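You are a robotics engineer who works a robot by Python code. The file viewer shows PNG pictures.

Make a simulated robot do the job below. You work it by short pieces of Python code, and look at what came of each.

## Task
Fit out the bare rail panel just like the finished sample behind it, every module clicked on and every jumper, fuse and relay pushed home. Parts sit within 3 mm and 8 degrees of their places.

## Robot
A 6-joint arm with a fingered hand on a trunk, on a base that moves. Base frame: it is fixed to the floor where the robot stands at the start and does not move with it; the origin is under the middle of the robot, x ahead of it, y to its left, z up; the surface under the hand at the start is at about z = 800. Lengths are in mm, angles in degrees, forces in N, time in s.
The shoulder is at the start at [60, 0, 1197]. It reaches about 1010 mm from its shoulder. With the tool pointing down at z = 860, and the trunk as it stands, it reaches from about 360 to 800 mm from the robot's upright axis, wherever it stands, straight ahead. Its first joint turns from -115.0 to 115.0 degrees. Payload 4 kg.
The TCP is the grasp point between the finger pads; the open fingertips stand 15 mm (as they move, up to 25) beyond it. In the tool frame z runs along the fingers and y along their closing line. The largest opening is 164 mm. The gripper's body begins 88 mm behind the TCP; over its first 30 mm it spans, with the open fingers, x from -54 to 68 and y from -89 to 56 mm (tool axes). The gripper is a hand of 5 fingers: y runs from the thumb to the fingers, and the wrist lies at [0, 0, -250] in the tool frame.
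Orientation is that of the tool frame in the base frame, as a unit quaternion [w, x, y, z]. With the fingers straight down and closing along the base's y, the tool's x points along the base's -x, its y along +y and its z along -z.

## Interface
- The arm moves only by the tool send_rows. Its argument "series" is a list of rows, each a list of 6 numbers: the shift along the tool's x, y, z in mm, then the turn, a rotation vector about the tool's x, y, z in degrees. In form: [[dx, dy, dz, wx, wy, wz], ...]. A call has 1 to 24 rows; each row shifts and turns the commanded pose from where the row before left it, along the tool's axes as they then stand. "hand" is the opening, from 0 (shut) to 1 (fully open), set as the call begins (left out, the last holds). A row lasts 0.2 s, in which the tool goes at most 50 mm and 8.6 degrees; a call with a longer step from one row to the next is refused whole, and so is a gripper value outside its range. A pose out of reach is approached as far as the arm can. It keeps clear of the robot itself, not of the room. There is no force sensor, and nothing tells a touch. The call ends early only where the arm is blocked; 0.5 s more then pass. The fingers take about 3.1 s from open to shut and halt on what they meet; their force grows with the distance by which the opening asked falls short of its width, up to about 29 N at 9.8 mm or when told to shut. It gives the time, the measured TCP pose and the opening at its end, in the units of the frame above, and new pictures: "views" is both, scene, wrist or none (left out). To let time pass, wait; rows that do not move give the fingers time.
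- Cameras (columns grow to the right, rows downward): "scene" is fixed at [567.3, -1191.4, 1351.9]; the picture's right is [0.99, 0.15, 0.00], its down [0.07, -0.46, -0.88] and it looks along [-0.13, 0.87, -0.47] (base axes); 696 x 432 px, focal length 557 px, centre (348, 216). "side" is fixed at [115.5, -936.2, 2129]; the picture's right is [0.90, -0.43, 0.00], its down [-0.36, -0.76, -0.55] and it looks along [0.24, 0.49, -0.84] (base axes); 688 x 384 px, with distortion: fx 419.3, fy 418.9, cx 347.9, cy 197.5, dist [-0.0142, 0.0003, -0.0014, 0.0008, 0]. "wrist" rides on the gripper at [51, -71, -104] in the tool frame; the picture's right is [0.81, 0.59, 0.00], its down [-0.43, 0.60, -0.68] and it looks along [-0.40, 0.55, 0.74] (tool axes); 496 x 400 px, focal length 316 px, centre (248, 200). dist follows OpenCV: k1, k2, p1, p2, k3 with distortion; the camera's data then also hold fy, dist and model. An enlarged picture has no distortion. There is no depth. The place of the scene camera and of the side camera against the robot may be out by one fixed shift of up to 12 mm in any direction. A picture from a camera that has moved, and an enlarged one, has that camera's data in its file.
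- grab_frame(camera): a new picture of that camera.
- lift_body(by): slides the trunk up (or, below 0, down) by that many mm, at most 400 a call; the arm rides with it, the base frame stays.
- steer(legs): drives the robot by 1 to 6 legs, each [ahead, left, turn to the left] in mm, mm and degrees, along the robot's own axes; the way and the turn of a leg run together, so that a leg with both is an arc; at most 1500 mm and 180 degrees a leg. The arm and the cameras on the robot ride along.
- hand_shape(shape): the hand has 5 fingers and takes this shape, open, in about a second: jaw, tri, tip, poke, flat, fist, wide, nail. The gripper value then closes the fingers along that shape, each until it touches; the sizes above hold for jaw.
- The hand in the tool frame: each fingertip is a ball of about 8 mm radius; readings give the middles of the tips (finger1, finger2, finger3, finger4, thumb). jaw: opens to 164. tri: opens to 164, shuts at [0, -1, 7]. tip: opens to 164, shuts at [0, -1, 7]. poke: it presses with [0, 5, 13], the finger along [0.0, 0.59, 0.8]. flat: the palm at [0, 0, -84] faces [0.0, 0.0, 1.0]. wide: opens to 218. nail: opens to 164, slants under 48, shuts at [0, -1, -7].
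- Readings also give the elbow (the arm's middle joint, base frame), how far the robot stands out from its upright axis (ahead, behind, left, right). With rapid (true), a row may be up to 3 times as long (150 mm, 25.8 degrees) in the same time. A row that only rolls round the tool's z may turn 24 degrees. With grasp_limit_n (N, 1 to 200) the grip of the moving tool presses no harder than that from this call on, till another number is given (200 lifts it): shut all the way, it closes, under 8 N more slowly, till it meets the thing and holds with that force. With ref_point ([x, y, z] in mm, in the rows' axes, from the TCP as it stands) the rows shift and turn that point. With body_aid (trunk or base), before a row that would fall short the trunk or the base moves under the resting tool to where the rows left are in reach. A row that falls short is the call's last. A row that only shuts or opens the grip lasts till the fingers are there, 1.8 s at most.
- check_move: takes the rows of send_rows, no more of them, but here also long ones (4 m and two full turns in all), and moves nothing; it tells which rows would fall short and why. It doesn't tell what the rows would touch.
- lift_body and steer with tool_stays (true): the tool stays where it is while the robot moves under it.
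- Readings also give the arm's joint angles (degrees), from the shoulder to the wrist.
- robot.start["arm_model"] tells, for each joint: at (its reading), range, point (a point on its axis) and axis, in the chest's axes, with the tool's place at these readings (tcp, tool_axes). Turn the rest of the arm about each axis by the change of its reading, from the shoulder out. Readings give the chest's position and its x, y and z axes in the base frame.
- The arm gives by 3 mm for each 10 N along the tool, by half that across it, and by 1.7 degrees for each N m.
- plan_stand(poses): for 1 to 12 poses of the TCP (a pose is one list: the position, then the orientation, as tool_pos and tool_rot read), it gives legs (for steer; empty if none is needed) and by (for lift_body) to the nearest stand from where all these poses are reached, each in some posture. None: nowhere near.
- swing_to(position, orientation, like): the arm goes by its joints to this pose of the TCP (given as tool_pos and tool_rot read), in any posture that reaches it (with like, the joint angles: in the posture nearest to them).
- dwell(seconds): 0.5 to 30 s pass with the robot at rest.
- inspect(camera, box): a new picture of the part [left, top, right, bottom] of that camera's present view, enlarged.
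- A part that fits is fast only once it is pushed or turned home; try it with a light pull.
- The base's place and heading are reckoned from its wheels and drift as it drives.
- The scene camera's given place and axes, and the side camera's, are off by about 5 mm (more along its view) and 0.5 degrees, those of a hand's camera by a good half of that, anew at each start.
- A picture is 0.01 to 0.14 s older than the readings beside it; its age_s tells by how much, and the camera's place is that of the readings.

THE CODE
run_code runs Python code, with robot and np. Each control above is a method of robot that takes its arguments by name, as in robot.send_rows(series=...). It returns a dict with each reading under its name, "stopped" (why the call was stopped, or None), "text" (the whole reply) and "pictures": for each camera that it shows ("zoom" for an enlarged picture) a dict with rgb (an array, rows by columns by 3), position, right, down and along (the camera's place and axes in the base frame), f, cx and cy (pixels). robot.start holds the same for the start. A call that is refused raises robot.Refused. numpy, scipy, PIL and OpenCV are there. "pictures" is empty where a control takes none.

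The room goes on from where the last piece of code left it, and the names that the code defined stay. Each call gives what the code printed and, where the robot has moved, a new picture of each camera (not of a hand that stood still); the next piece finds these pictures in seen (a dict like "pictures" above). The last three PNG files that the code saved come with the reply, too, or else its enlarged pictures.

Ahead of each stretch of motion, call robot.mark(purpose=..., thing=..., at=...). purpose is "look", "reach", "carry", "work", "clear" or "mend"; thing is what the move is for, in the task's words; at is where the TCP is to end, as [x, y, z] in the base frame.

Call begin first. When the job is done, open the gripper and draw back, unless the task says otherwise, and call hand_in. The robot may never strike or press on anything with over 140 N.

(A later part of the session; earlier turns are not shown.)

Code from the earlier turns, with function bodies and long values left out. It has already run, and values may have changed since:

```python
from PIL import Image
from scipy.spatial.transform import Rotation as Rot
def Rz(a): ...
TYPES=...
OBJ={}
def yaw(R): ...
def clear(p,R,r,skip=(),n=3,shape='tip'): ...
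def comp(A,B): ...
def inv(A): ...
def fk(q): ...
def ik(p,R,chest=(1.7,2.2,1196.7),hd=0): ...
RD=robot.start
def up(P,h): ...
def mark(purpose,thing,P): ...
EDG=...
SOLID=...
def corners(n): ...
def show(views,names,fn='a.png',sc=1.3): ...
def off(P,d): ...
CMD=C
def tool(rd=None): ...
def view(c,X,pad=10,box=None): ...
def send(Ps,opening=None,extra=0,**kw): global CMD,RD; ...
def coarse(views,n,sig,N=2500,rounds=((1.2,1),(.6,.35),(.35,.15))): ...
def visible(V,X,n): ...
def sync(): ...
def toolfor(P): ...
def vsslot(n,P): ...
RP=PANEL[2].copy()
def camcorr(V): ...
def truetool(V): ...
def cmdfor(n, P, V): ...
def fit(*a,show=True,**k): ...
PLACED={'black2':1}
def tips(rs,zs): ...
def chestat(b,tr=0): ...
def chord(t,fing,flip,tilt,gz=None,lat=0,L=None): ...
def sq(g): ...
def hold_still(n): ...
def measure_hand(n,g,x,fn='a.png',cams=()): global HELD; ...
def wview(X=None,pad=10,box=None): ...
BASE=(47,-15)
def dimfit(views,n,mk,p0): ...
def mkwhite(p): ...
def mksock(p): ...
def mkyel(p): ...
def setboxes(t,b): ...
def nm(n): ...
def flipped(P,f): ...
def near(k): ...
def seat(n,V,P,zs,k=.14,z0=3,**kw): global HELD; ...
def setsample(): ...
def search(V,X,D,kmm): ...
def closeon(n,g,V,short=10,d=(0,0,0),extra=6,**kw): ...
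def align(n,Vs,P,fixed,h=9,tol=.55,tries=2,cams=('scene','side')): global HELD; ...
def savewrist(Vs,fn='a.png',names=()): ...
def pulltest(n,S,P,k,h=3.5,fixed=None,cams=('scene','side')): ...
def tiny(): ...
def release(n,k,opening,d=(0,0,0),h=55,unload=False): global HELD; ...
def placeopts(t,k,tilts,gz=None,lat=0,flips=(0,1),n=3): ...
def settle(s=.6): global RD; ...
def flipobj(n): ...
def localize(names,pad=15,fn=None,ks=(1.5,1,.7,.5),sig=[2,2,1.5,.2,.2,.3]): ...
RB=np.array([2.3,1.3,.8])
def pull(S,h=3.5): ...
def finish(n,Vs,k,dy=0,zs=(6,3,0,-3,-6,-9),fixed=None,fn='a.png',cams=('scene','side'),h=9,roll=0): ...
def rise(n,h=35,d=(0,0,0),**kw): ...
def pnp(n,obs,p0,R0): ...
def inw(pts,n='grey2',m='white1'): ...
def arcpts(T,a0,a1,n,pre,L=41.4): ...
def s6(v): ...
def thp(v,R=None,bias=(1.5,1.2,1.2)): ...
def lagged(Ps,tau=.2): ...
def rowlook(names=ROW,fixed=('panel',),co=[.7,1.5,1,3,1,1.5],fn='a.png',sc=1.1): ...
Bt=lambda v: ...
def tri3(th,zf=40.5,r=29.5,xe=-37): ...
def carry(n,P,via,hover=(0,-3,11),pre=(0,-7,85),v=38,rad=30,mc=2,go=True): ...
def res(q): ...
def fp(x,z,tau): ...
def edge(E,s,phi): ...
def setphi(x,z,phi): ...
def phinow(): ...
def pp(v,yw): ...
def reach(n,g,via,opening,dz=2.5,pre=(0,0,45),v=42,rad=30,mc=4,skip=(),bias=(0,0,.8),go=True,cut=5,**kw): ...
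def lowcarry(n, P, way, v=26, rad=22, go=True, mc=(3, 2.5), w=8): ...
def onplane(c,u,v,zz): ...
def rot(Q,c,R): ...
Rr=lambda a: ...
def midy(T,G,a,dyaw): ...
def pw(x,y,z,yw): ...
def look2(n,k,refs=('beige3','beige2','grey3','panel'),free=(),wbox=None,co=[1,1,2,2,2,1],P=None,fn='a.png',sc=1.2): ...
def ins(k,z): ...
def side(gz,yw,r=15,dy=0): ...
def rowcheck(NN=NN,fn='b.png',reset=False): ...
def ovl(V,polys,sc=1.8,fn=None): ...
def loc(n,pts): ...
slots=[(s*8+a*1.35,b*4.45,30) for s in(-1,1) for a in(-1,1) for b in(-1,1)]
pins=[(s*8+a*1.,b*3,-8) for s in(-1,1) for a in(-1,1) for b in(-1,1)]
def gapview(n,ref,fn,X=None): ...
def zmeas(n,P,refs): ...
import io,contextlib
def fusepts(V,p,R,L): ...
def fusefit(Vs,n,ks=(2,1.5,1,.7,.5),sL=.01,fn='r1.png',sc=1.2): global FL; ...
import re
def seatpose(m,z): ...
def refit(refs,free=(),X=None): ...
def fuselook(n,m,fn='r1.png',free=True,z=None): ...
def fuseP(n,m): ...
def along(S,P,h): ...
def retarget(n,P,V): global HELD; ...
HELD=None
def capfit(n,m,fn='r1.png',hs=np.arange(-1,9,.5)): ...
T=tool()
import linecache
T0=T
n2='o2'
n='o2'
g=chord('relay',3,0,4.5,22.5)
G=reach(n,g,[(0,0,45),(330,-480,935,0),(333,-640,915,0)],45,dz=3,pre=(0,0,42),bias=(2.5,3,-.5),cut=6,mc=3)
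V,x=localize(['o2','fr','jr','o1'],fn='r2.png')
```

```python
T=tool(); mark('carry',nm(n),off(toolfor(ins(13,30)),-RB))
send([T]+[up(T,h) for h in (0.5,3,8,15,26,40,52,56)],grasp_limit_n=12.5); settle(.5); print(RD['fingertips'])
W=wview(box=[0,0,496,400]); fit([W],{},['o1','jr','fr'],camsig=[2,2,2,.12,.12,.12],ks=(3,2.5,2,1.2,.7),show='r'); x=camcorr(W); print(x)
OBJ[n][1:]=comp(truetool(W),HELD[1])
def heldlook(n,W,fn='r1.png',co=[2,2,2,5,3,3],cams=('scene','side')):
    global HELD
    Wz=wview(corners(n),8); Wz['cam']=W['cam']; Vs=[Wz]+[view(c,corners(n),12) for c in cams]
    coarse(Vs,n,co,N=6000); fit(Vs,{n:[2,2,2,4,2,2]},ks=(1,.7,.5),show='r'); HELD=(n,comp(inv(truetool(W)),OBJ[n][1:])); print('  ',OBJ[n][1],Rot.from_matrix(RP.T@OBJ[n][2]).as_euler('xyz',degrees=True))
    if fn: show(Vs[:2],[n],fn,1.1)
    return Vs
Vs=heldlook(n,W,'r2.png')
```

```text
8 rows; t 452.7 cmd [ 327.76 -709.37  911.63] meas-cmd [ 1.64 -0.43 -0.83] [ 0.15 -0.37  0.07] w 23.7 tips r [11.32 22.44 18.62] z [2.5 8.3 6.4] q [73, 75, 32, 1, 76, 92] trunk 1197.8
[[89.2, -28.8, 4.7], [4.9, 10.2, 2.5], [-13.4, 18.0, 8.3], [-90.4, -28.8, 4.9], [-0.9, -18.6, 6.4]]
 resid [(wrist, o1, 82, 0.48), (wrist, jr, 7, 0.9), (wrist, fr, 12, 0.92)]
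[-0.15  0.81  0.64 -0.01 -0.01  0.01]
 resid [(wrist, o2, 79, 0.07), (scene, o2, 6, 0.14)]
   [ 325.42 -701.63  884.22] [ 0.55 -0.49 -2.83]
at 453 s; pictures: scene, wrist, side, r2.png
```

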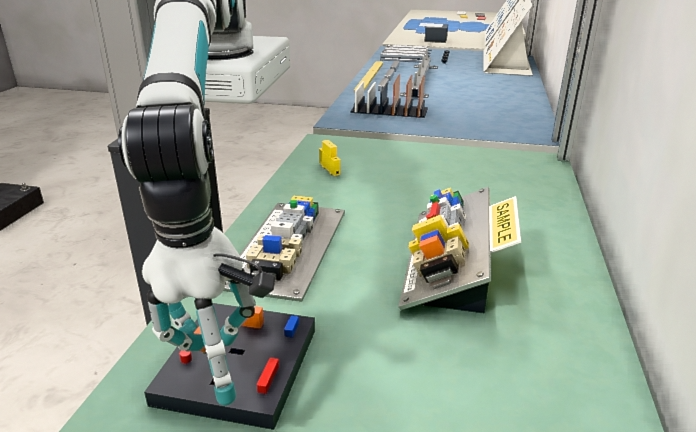

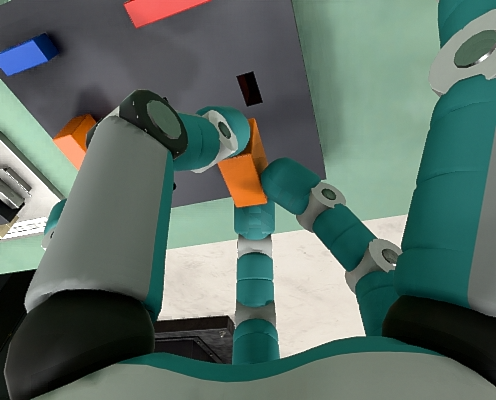

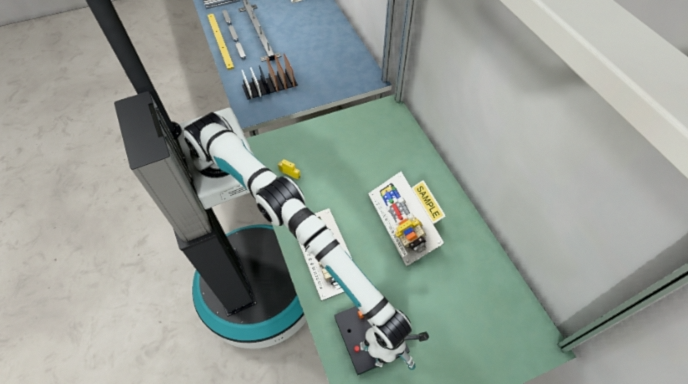

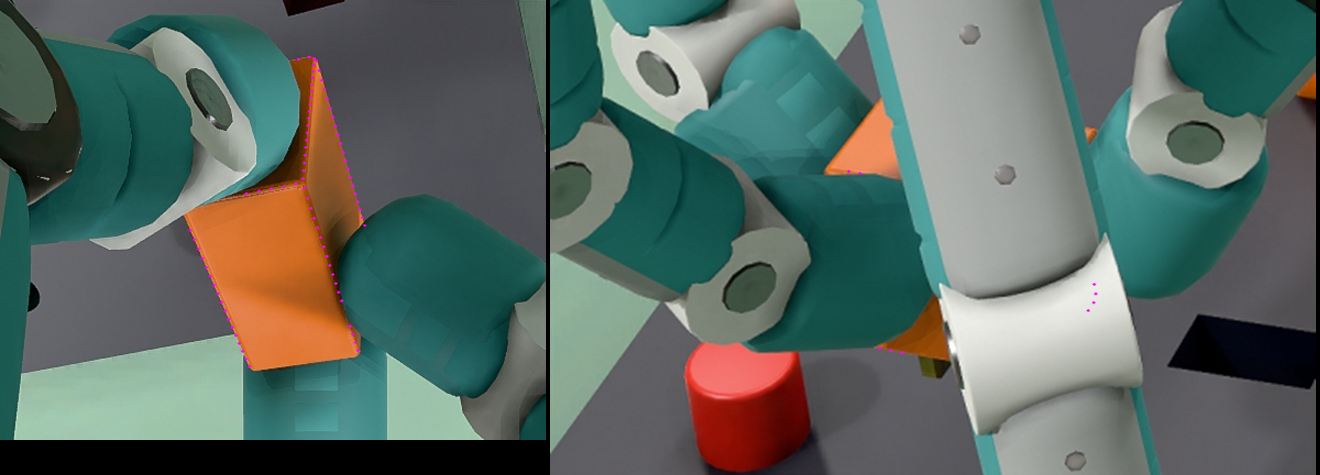

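```python
P=(seatpose('beige2',30)[0],RP.copy()); print(P[0]); TYPES['sock']['boxes']=[(78,17.2,7,30),(78,17.2,30,30.1)]
lowcarry(n,P,[(325,-620,892,-3.5),('r',0,-14,50),('r',0,-3,32),('r',0,-2.5,15)],v=32,rad=20,mc=(3,2))
REF=('beige1','beige2','rb','beige3','black1','panel')
Vs=look2(n,13,refs=REF,co=[2,2,2,2,2,2],fn='r1.png'); vsslot(n,P); print(RD['fingertips'])
```

```text
[ 320.6  -418.34  839.18]
13 hand [(6.6, 'rb', 'f3t', 27), (12.5, 'white2', 'f4', 27), (20.2, 'grey1', 'f4', 27), (23.3, 'grey3', 'f4', 27)] part [(5.4, 'rb', 28), (6.8, 'beige2', 28), (8.9, 'black1', 28), (9.3, 'beige1', 28)] q5 [77, 58, 45, 35, 35] q6 [92, 92, 95, 98, 98] ikerr 0.0
12 rows; t 456.0 cmd [ 320.93 -428.68  881.46] meas-cmd [ 2.57  2.38 -1.76] [ 0.2   0.1  -0.28] w 24.9 tips r [12.68 23.13 18.62] z [2.1 7.2 6.4] q [63, 36, 112, 2, 34, 97] trunk 1196.2
  true-cmd [ 4.4   2.76 -0.28  0.16  0.07 -0.23]
   o2 vs place [ 2.86 -1.5  14.15] [-0.22  0.25  1.55]
[[89.2, -28.8, 4.7], [6.8, 10.7, 2.1], [-12.6, 19.4, 7.2], [-90.4, -28.8, 4.9], [-0.9, -18.6, 6.4]]
at 456 s; pictures: scene, wrist, side, r1.png
```

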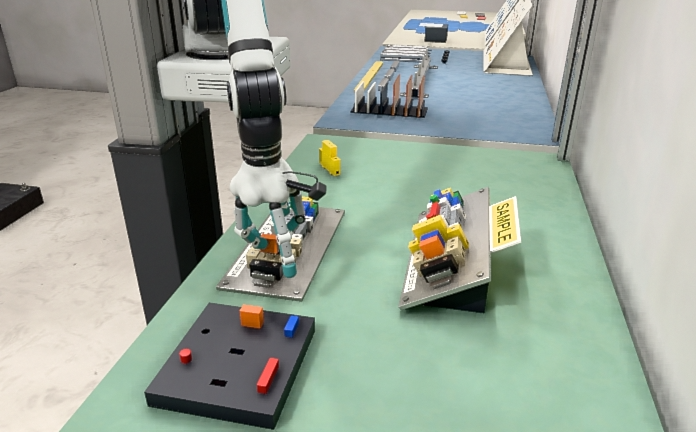

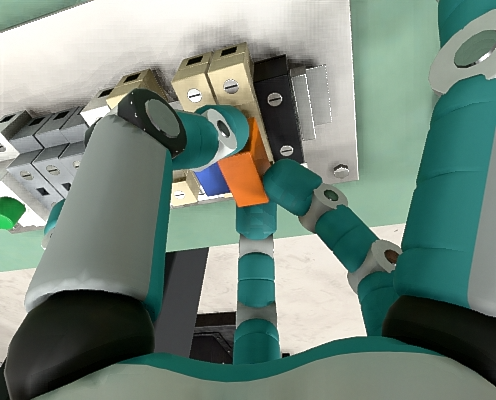

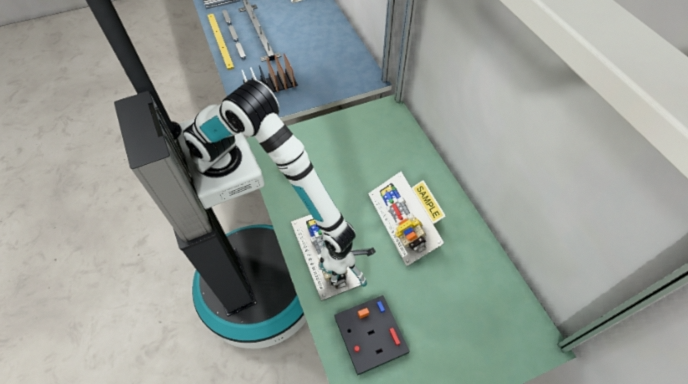

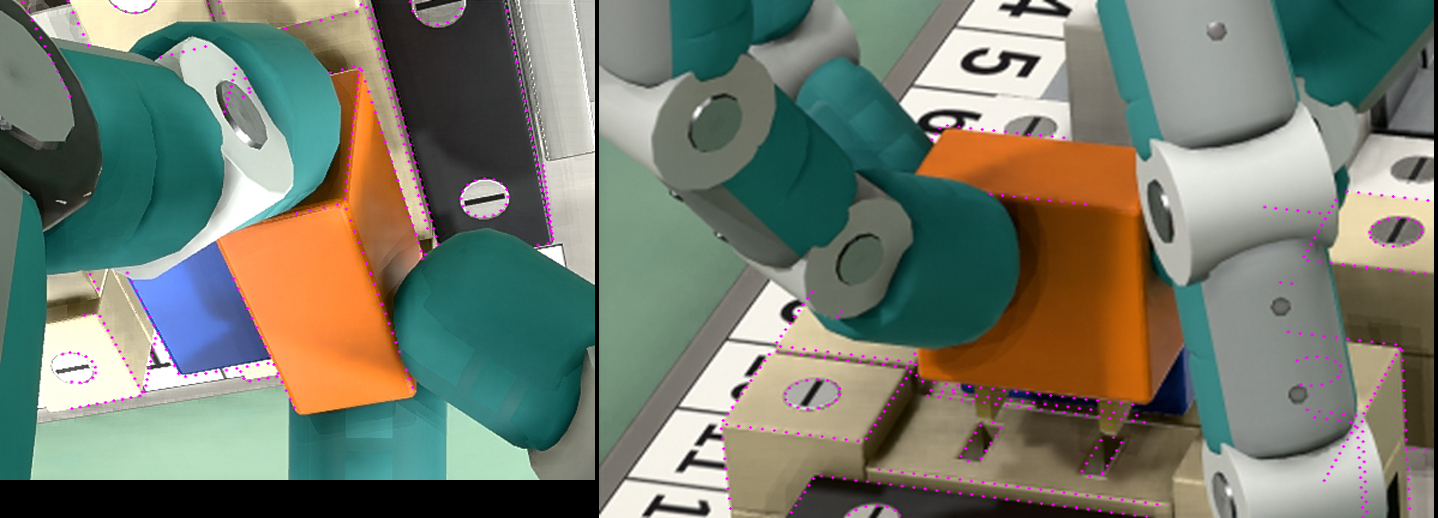

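```python
def pinlook(n,m,P,fn='r1.png',co=[.8,.8,1.2,1,1,1],pn=None,sl=None):
    b=io.StringIO()
    with contextlib.redirect_stdout(b): Vs=look2(n,0,refs=REF,co=co,fn=None)
    p,e=vsslot(n,P); print('   true-cmd',camcorr(Vs[0])[:3])
    if fn:
        A=loc(n,pn or pins); B=sl if sl is not None else loc(m,slots); Vp=view('scene',np.vstack([A,B]),10); Vp['cam']=Vs[2]['cam']; ovl(Vp,[(A,(255,0,255)),(B,(0,255,255))],1.5,fn)
    return Vs,p,e
mark('work',nm(n),toolfor(P))
S=cmdfor(n,off(P,RP@[.4,0,0]),Vs[0]); HELD=(n,comp(inv(S),P)); T=tool(); send([T,((T[0]+S[0]+[0,0,10.5])/2,S[1]),up(S,10.5)]); OBJ[n][1:]=up(P,10.5)
Vs,p,e=pinlook(n,'beige2',P,'r2.png')
```

```text
2 rows; t 457.2 cmd [ 318.29 -427.24  877.79] meas-cmd [ 2.01  2.24 -2.09] [-0.01 -0.16 -0.05] w 24.8 tips r [12.68 23.13 18.62] z [2.1 7.2 6.4] q [64, 36, 113, 3, 34, 97] trunk 1196.2
   o2 vs place [ 0.27  0.27 10.5 ] [-0.24 -0.74 -0.05]
   true-cmd [3.92 3.13 0.02]
at 457 s; pictures: scene, wrist, side, r2.png
```

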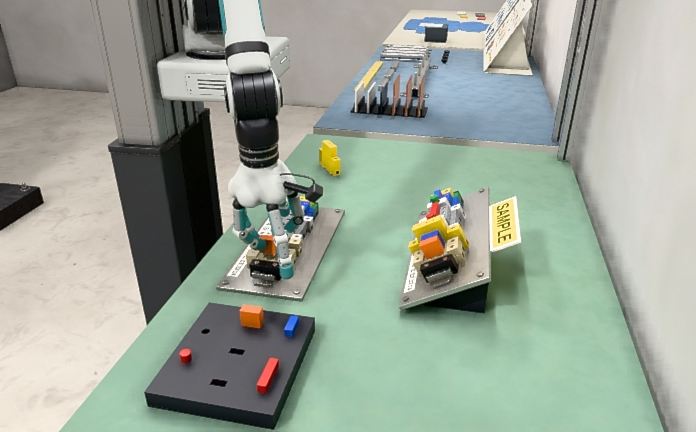

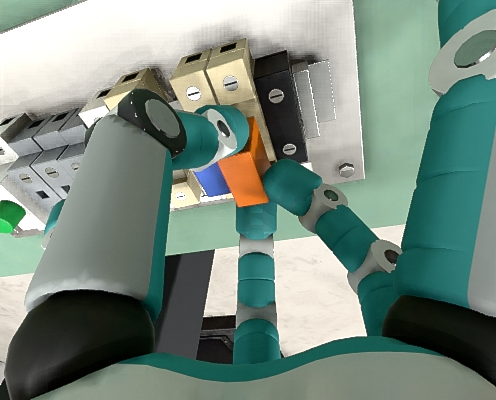

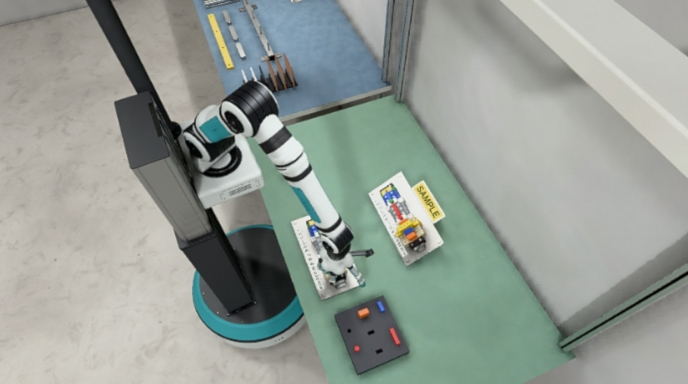

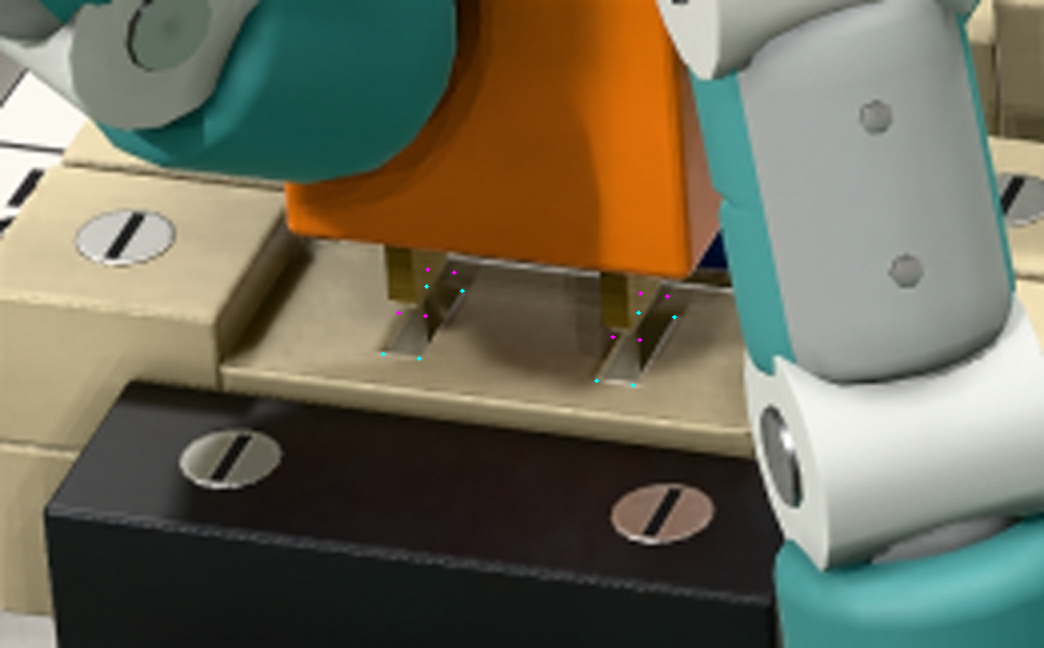

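```python
print(SOLID['relay'],len(EDG['relay']))
pins=[(s*8+a*1.,b*3,-7.3) for s in(-1,1) for a in(-1,1) for b in(-1,1)]
EDG['relay0']=list(EDG['relay'])
for s in(-1,1):
    for _ in range(3):
        EDG['relay']=EDG['relay']+[((s*8-1,-3,-7.3),(s*8-1,-3,-2)),((s*8+1,-3,-7.3),(s*8+1,-3,-2)),((s*8-1,-3,-7.3),(s*8+1,-3,-7.3))]
SOLID['relay0']=list(SOLID['relay'])
_vis=visible
def visible(V,X,n):
    if V.get('nohand'):
        h=V['hand']; V['hand']=(h[0],h[1]-V['nohand']); m=_vis(V,X,n); V['hand']=h; return m
    return _vis(V,X,n)
Vs=look2(n,0,refs=REF,co=None,fn=None); Vs[2]['nohand']=3
fit(Vs,{n:[1,1,1.5,2,1.5,1.5]},list(REF),camsig=[.5,.5,.5,.1,.1,.1],ks=(1,.7,.5),show='r'); vsslot(n,P)
show([Vs[1],Vs[2]],[n,'beige2'],'r1.png',1.2)
```

```text
[(array([ 0.,  0., 14.]), array([15. ,  7.5, 14. ]))] 12
  true-cmd [ 3.91  3.14  0.04  0.07 -0.15  0.01]
 resid [(wrist, o2, 87, 0.09), (wrist, beige1, 110, 0.28), (wrist, beige2, 138, 0.26), (wrist, rb, 30, 0.4), (wrist, beige3, 149, 0.35), (wrist, black1, 150, 0.22), (wrist, panel, 137, 0.27), (wrist, o2, 80, 0.06), (wrist, beige1, 23, 0.23), (wrist, beige2, 39, 0.23), (wrist, rb, 25, 0.23), (wrist, beige3, 48, 0.19), (wrist, black1, 94, 0.15), (wrist, panel, 38, 0.23), (scene, o2, 85, 0.07), (scene, beige1, 84, 0.26), (scene, beige2, 152, 0.25), (scene, rb, 1, 0.13), (scene, beige3, 84, 0.1), (scene, black1, 85, 0.17), (scene, panel, 74, 0.19), (side, beige1, 13, 0.19), (side, beige2, 85, 0.32), (side, black1, 67, 0.1), (side, panel, 79, 0.12)]
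   o2 vs place [-0.36  0.33 10.29] [-0.31 -0.02  0.26]
at 457 s; pictures: r1.png
```

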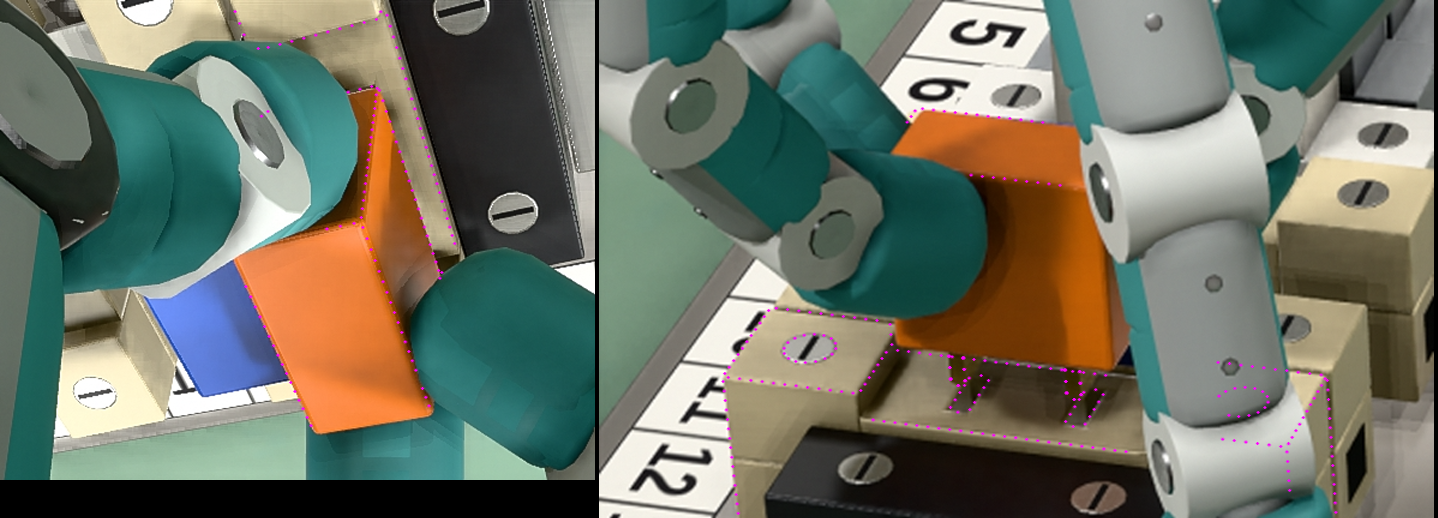

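```python
S=off(S,RP@[.4,-.5,0]); send([tool()]+[up(S,z) for z in (10,8.5,7,5.3)]); OBJ[n][1:]=up(P,5.3)
Vs,p,e=pinlook(n,'beige2',P,'r2.png',co=[.8,.8,2,1.5,1,1])
```

```text
4 rows; t 458.4 cmd [ 318.66 -427.76  872.59] meas-cmd [ 1.24  2.56 -0.39] [-0.01 -0.16 -0.05] w 24.8 tips r [12.5  23.13 18.62] z [2.  7.2 6.4] q [64, 37, 112, 3, 33, 97] trunk 1196.2
   o2 vs place [-0.79 -0.24  5.34] [-0.72  0.3   0.07]
   true-cmd [3.48 3.12 0.18]
at 458 s; pictures: scene, wrist, side, r2.png
```

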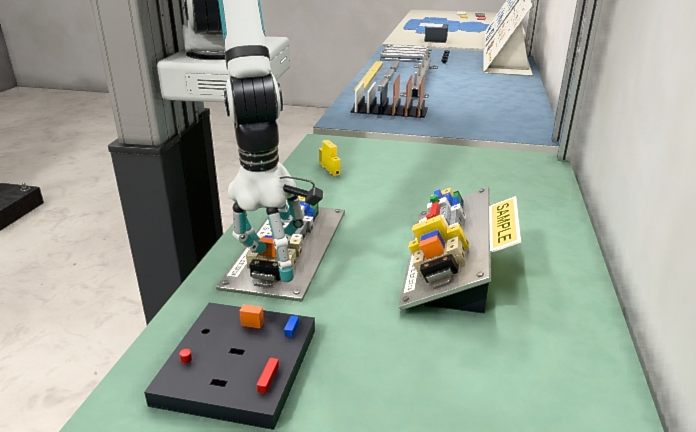

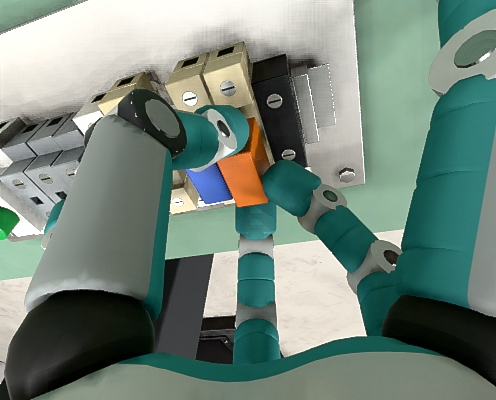

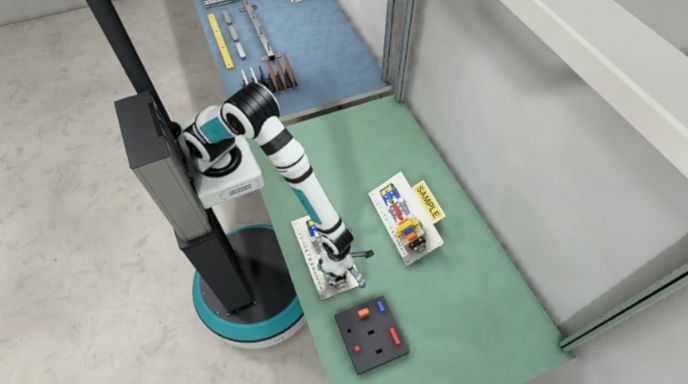

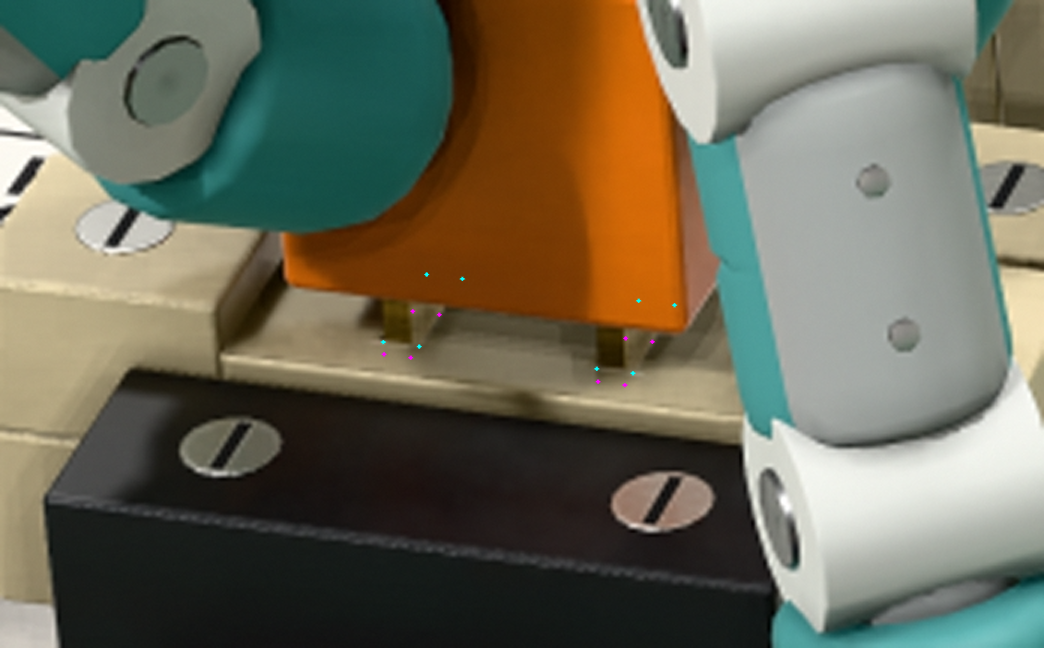

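```python
S=off(S,RP@[.3,0,0]); send([tool(),up(S,3.5),up(S,2)]); send(hold_still(2),opening=40,grasp_limit_n=20); HELD=None; PLACED[n]=13; OBJ[n][1:]=up(P,0)
Vs=look2(n,13,refs=REF,co=[1,1,2.5,2,1,1],fn='r1.png'); vsslot(n,P)
e=truetool(Vs[0])[0]-tool()[0]; print(e)
def toppose(n,e,R=None,dxy=(0,0)):
    return OBJ[n][1]+OBJ[n][2][:,2]*TYPES[OBJ[n][0]]['top']+RP@[dxy[0],dxy[1],17]-e,(tool()[1] if R is None else R)
shut=tips([96,7,7,96,5],[4,10,9.5,4,5.5])
for m in ('o2','rb'): print(m,clear(*off(toppose(m,e),e),shut,[m],4))
```

```text
2 rows; t 459.2 cmd [ 318.96 -427.78  869.29] meas-cmd [1.64 1.28 0.01] [ 0.15 -0.14 -0.05] w 24.8 tips r [12.5  23.13 20.32] z [2.  7.2 6.7] q [64, 37, 112, 3, 33, 97] trunk 1196.2
2 rows; t 460.9 cmd [ 318.96 -427.78  869.29] meas-cmd [1.64 1.28 0.21] [ 0.15 -0.14 -0.05] w 40.0 tips r [27.43 29.35 28.  ] z [6.  7.1 6.6] q [64, 37, 112, 3, 33, 97] trunk 1196.2
  true-cmd [3.64 2.82 0.85 0.08 0.05 0.03]
   o2 vs place [1.11 0.35 0.16] [ 0.9  -0.76 -0.24]
[3.64 2.82 0.85]
o2 [(2.0, 'rb', 'f3t'), (18.8, 'white2', 'f4'), (23.1, 'grey1', 'f4'), (23.2, 'grey3', 'f4')]
rb [(-1.5, 'o2', 'f2t'), (16.5, 'fg', 'f4'), (22.5, 'grey2', 'f4'), (22.5, 'grey3', 'f4')]
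at 461 s; pictures: scene, wrist, side, r1.png
```

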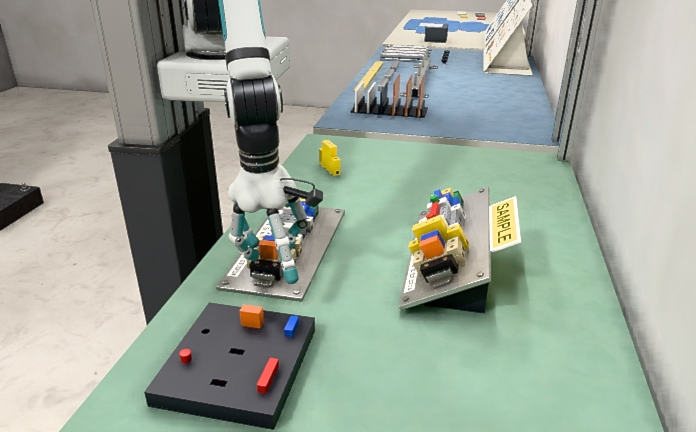

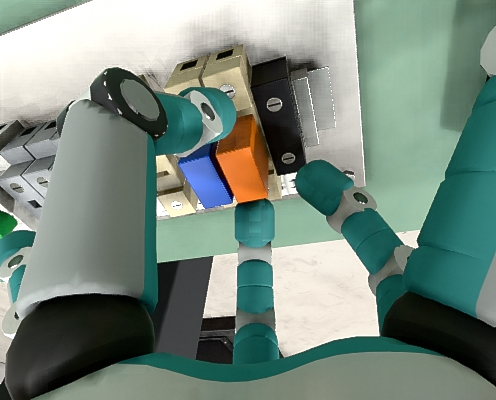

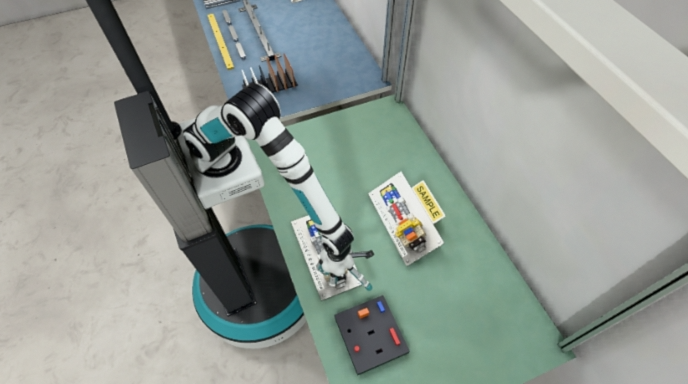

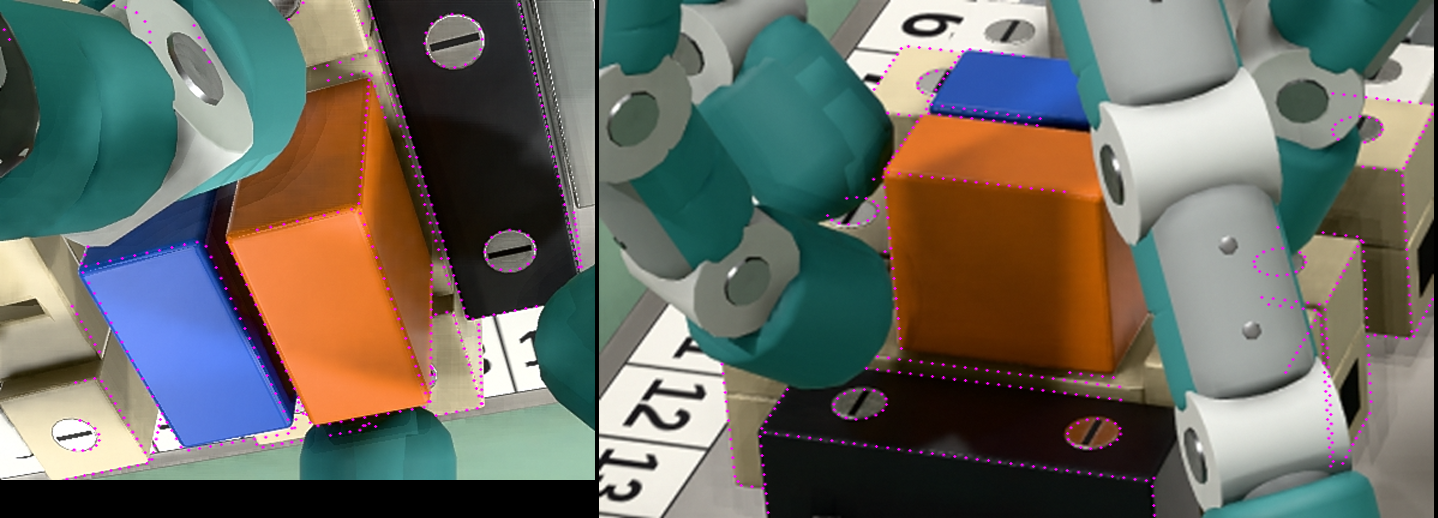

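```python
BOXR=[252,228,292,268]; Z0=robot.inspect(camera='scene',box=BOXR)['pictures']['zoom']['rgb']
F1=toppose('o2',e,dxy=(-.6,-.5)); F2=toppose('rb',e,dxy=(0,2)); mark('work',nm('o2'),F1); T=tool()
send([T,up(T,8),up(T,19)]); send([tool(),up(F1,8),up(F1,5.5),up(F1,5)],opening=3); print(RD['fingertips'])
send([tool()]+[up(F1,h) for h in (2,-1,-4.5,-7.5)]); Z1=robot.inspect(camera='scene',box=BOXR)['pictures']['zoom']['rgb']
mark('work',nm('rb'),F2); send([tool(),up(F1,-1),up(F1,6),((F1[0]+F2[0])/2+[0,0,8],F1[1]),up(F2,6),up(F2,3),up(F2,-1),up(F2,-4.5),up(F2,-7.5)]); Z2=robot.inspect(camera='scene',box=BOXR)['pictures']['zoom']['rgb']
Image.fromarray(np.hstack([z[:,120:580] for z in (Z0,Z1,Z2)])).save('r2.png')
```

```text
2 rows; t 462.3 cmd [ 318.96 -427.78  888.29] meas-cmd [1.54 1.98 0.31] [ 0.15 -0.14 -0.05] w 40.0 tips r [27.83 29.35 28.  ] z [6.6 7.1 6.6] q [64, 35, 113, 3, 35, 98] trunk 1196.2
3 rows; t 463.4 cmd [ 317.06 -421.74  888.49] meas-cmd [2.14 3.34 0.81] [ 0.15 -0.14 -0.05] w 14.0 tips r [16.02 14.78 14.8 ] z [7.2 7.7 6.6] q [64, 34, 114, 3, 34, 98] trunk 1196.2
[[113.0, -35.6, -10.7], [9.5, 12.9, 7.2], [-8.9, 11.8, 7.7], [-111.8, -36.8, -11.4], [0.0, -14.8, 6.6]]
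4 rows; t 464.7 cmd [ 317.06 -421.74  875.99] meas-cmd [0.54 0.54 8.51] [-0.06  0.16 -0.04] w 0.2 tips r [7.17 5.91 4.8 ] z [6.8 8.9 5.5] q [63, 35, 113, 2, 34, 98] trunk 1196.8
8 rows; t 466.7 cmd [ 318.33 -401.55  875.49] meas-cmd [1.57 1.05 9.21] [-0.06  0.16 -0.04] w 0.2 tips r [7.17 6.76 4.8 ] z [6.8 9.1 5.5] q [62, 33, 117, 3, 32, 99] trunk 1197.0
at 467 s; pictures: scene, wrist, side, r2.png
```

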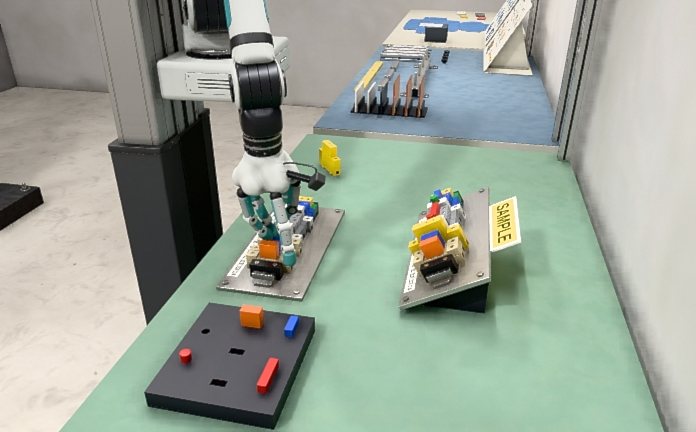

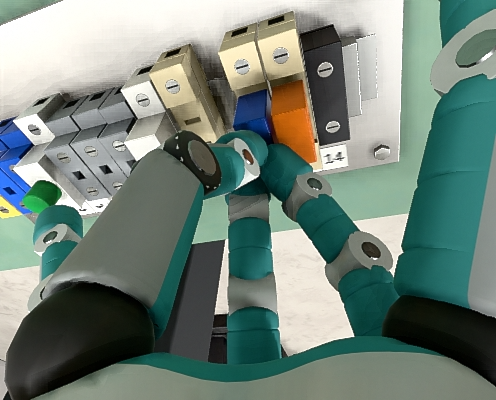

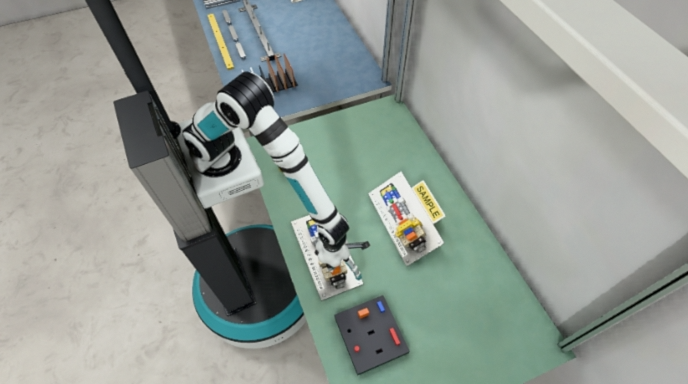

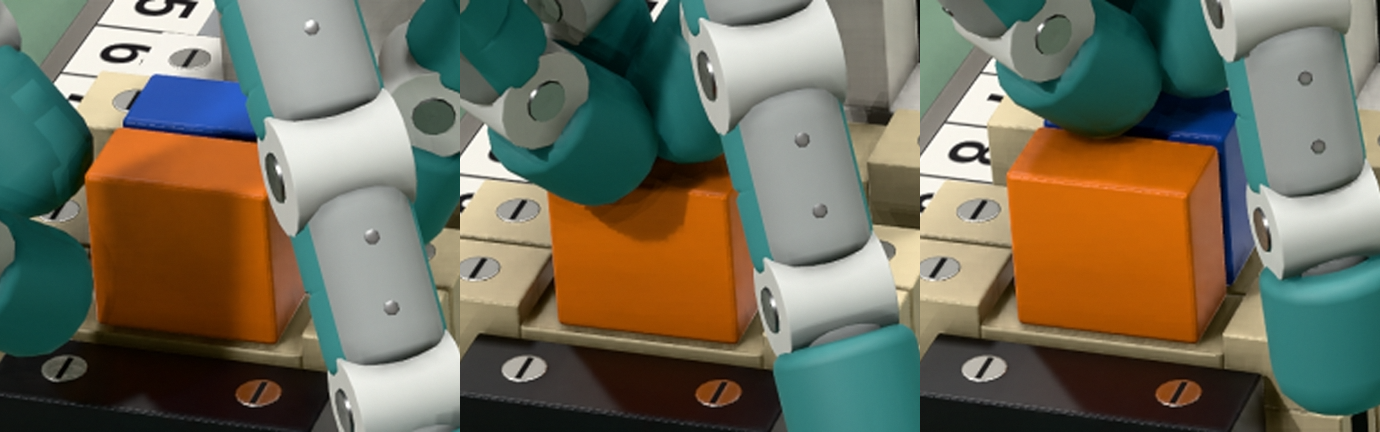

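```python
mark('clear',nm('rb'),up(F2,30)); send([tool(),up(F2,0),up(F2,14)])
n='jr'; g=side(9.5,0,13,1.4); print(yaw(OBJ[n][2]))
Pj=(seatpose('grey3',46)[0],RP@Rz(90)); Gp=comp(Pj,g[:2]); print('place',clear(*Gp,tips([92,13,13,92,13],[4,7,7,4,7]),[n],4),ik(*Gp,chestat(BASE)))
G=reach(n,g,[(0,0,28),(365,-560,925,0)],29,dz=3,pre=(0,0,42),bias=(3.5,2,-.5),cut=4,mc=3); settle(.6)
V,x=localize(['jr','jb','o1'],fn='r1.png')
```

```text
2 rows; t 467.4 cmd [ 318.33 -401.55  896.99] meas-cmd [ 0.47  0.35 -0.59] [-0.03 -0.   -0.04] w 0.2 tips r [7.17 5.99 4.8 ] z [6.8 9.4 5.5] q [62, 31, 117, 3, 34, 98] trunk 1196.2
86.5965739537976
place [(0.8, 'grey2', 'f3t'), (0.9, 'grey3', 'f2t'), (1.2, 'grey1', 'f2t'), (2.9, 'rb', 'f1t')] (array([ 54.,  28., 133.,  -0.,  19., 130.]), 0.0)
12 hand [(5.2, 'tray', 'f2t', 24), (24.2, 'jb', 'f4', 24), (31.2, 'table', 'f2t', 24)] target [(5.0, 'jr', 'f2t', 24)] q4 [3, 2, 1, 0, 0] q5 [34, 42, 51, 63, 63] q6 [99, 103, 110, 116, 116] ikerr 0.0
11 rows; t 470.2 cmd [ 389.42 -685.28  846.46] meas-cmd [-0.02  0.18 -0.86] [0.08 0.08 0.16] w 27.7 tips r [21.75 21.97 22.3 ] z [6.6 6.2 6.6] q [67, 75, 41, 0, 62, 115] trunk 1196.8
 resid [(wrist, jr, 139, 0.11), (wrist, o1, 139, 0.54)]
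  true-cmd [ 3.34  0.69 -0.72 -0.19 -0.07  0.38] yaw 86.6
at 471 s; pictures: scene, wrist, side, r1.png
```

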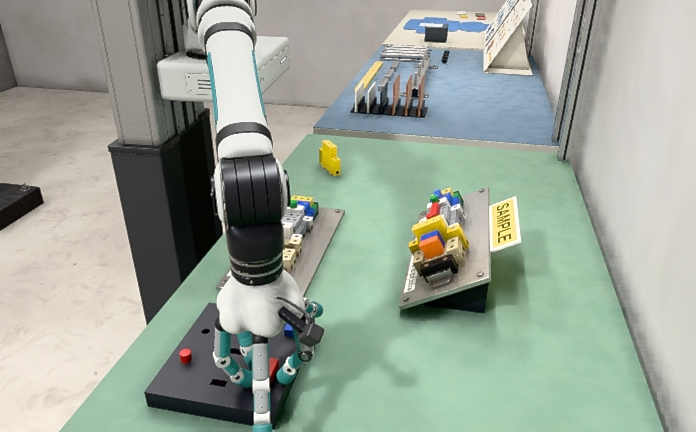

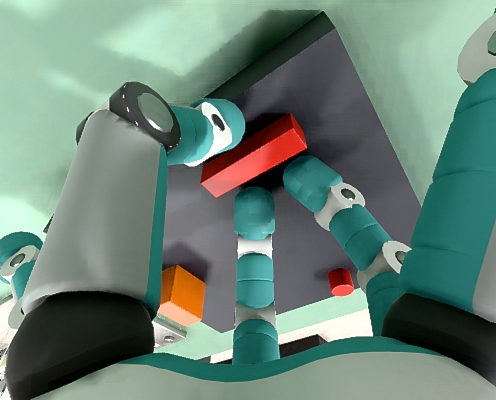

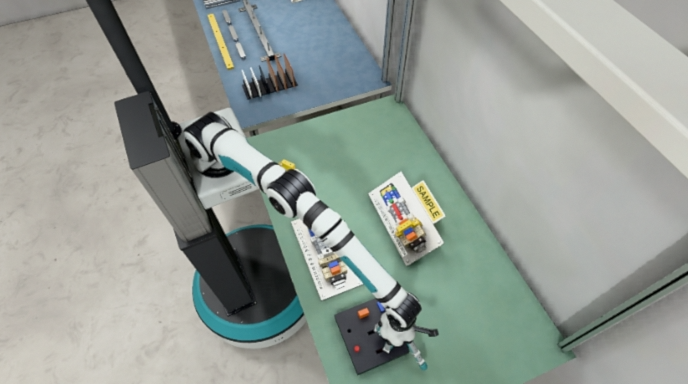

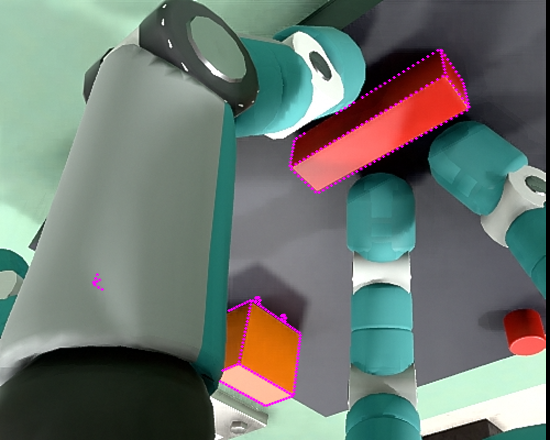

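```python
EDG['relayP']=EDG['relay']; EDG['relay']=EDG['relay0']
V,x=localize(['jr','o1','fr'],fn=None)
closeon(n,g,V,short=10,d=(0,0,-.5),extra=4,grasp_limit_n=16); print(RD['fingertips'])
Vs=measure_hand(n,g,x,'r2.png',cams=('scene',))
```

```text
resid [(wrist, jr, 140, 0.1), (wrist, o1, 117, 0.5), (wrist, fr, 35, 0.23)]
  true-cmd [ 3.48  0.63 -0.47 -0.16 -0.1   0.26] yaw 86.5
  corr [ 1.37  0.07 -3.53]
1 rows; t 471.2 cmd [ 389.44 -683.91  842.93] meas-cmd [-0.44 -0.49 -2.03] [-0.08 -0.02 -0.01] w 28.0 tips r [21.75 21.97 22.3 ] z [6.6 6.2 6.6] q [67, 75, 41, 0, 62, 116] trunk 1196.8
5 rows; t 472.7 cmd [ 389.44 -683.91  842.93] meas-cmd [ 1.26 -1.79 -1.13] [-0.08 -0.02 -0.01] w 10.7 tips r [12.43 12.35 11.52] z [5.9 6.6 5.9] q [67, 75, 41, 0, 62, 116] trunk 1196.7
[[105.1, -35.1, -5.6], [6.8, 10.4, 5.9], [-7.1, 10.1, 6.6], [-107.4, -34.5, -5.8], [-0.6, -11.5, 5.9]]
 resid [(wrist, jr, 78, 0.07), (scene, jr, 18, 0.4)]
  in hand vs plan: shift [ 0.59  0.69 -0.06] turn [ 0.23  0.07 -0.15]
at 473 s; pictures: scene, wrist, side, r2.png
```

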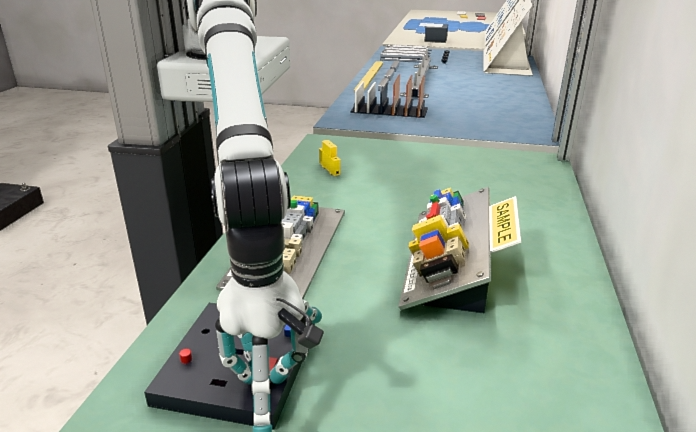

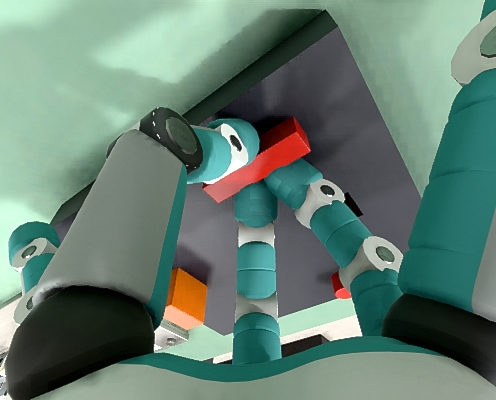

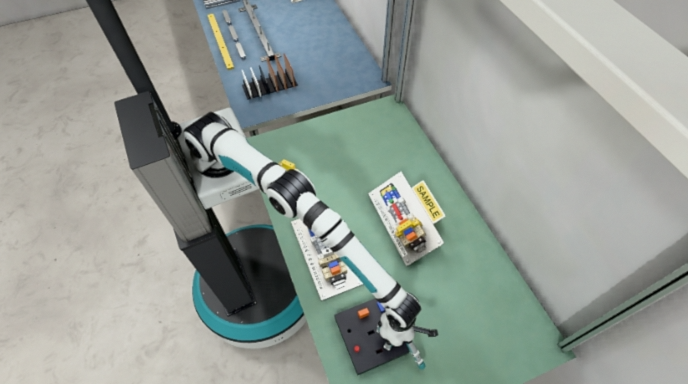

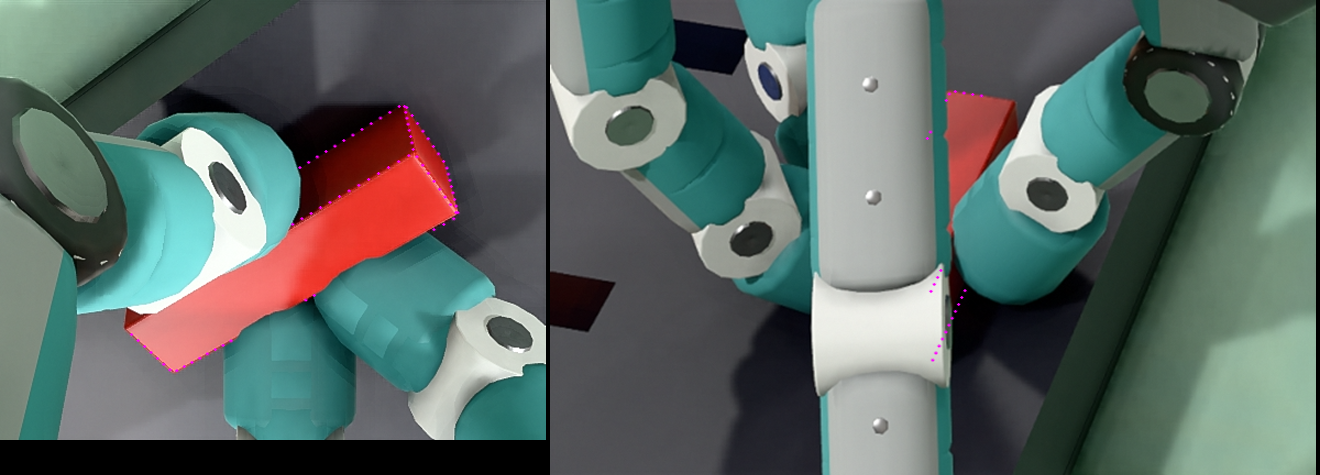

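```python
T=tool(); mark('carry',nm(n),off(toolfor(Pj),-RB))
send([T]+[up(T,h) for h in (3,8,15,25,40,55,66,70)]); settle(.5); print(RD['fingertips']); sync()
W=wview(box=[0,0,496,400]); d=np.array(RD['tool_pos'])-CMD[0]+[2.5,1,.8]-camcorr(W)[:3]; W['cam']=(W['cam'][0]+d,W['cam'][1]); OBJ[n][1:]=comp(truetool(W),HELD[1])
Vs=heldlook(n,W,None,co=[1,1,1,3,1,1],cams=('side',))
jp=[(k*18+a*2,b*2,-10) for k in(-1,0,1) for a in(-1,1) for b in(-1,1)]
X=np.vstack([corners(n),loc(n,jp)]); Vw=wview(X,6); Vw['cam']=W['cam']; Vq=view('side',X,6); Vp=view('scene',X,6)
ovl(Vw,[(loc(n,jp),(255,0,255))],1.8,'r1.png'); Image.fromarray(np.hstack([ovl(Vq,[(loc(n,jp),(255,0,255))],1)[:380],ovl(Vp,[(loc(n,jp),(255,0,255))],1)[:380]])).save('r2.png')
```

```text
8 rows; t 474.8 cmd [ 389.44 -683.91  912.93] meas-cmd [ 3.26 -0.49 -1.43] [-0.08 -0.02 -0.01] w 9.9 tips r [10.07 10.58  8.11] z [4.1 4.9 4.8] q [67, 68, 45, 0, 66, 116] trunk 1196.8
[[88.5, -28.8, 5.0], [5.4, 8.5, 4.1], [-6.3, 8.5, 4.9], [-90.0, -29.2, 5.3], [-0.3, -8.1, 4.8]]
 resid [(wrist, jr, 38, 0.14), (side, jr, 19, 0.16)]
   [ 395.47 -684.55  895.02] [ 3.74 -1.06 90.2 ]
at 475 s; pictures: scene, wrist, side, r1.png, r2.png
```

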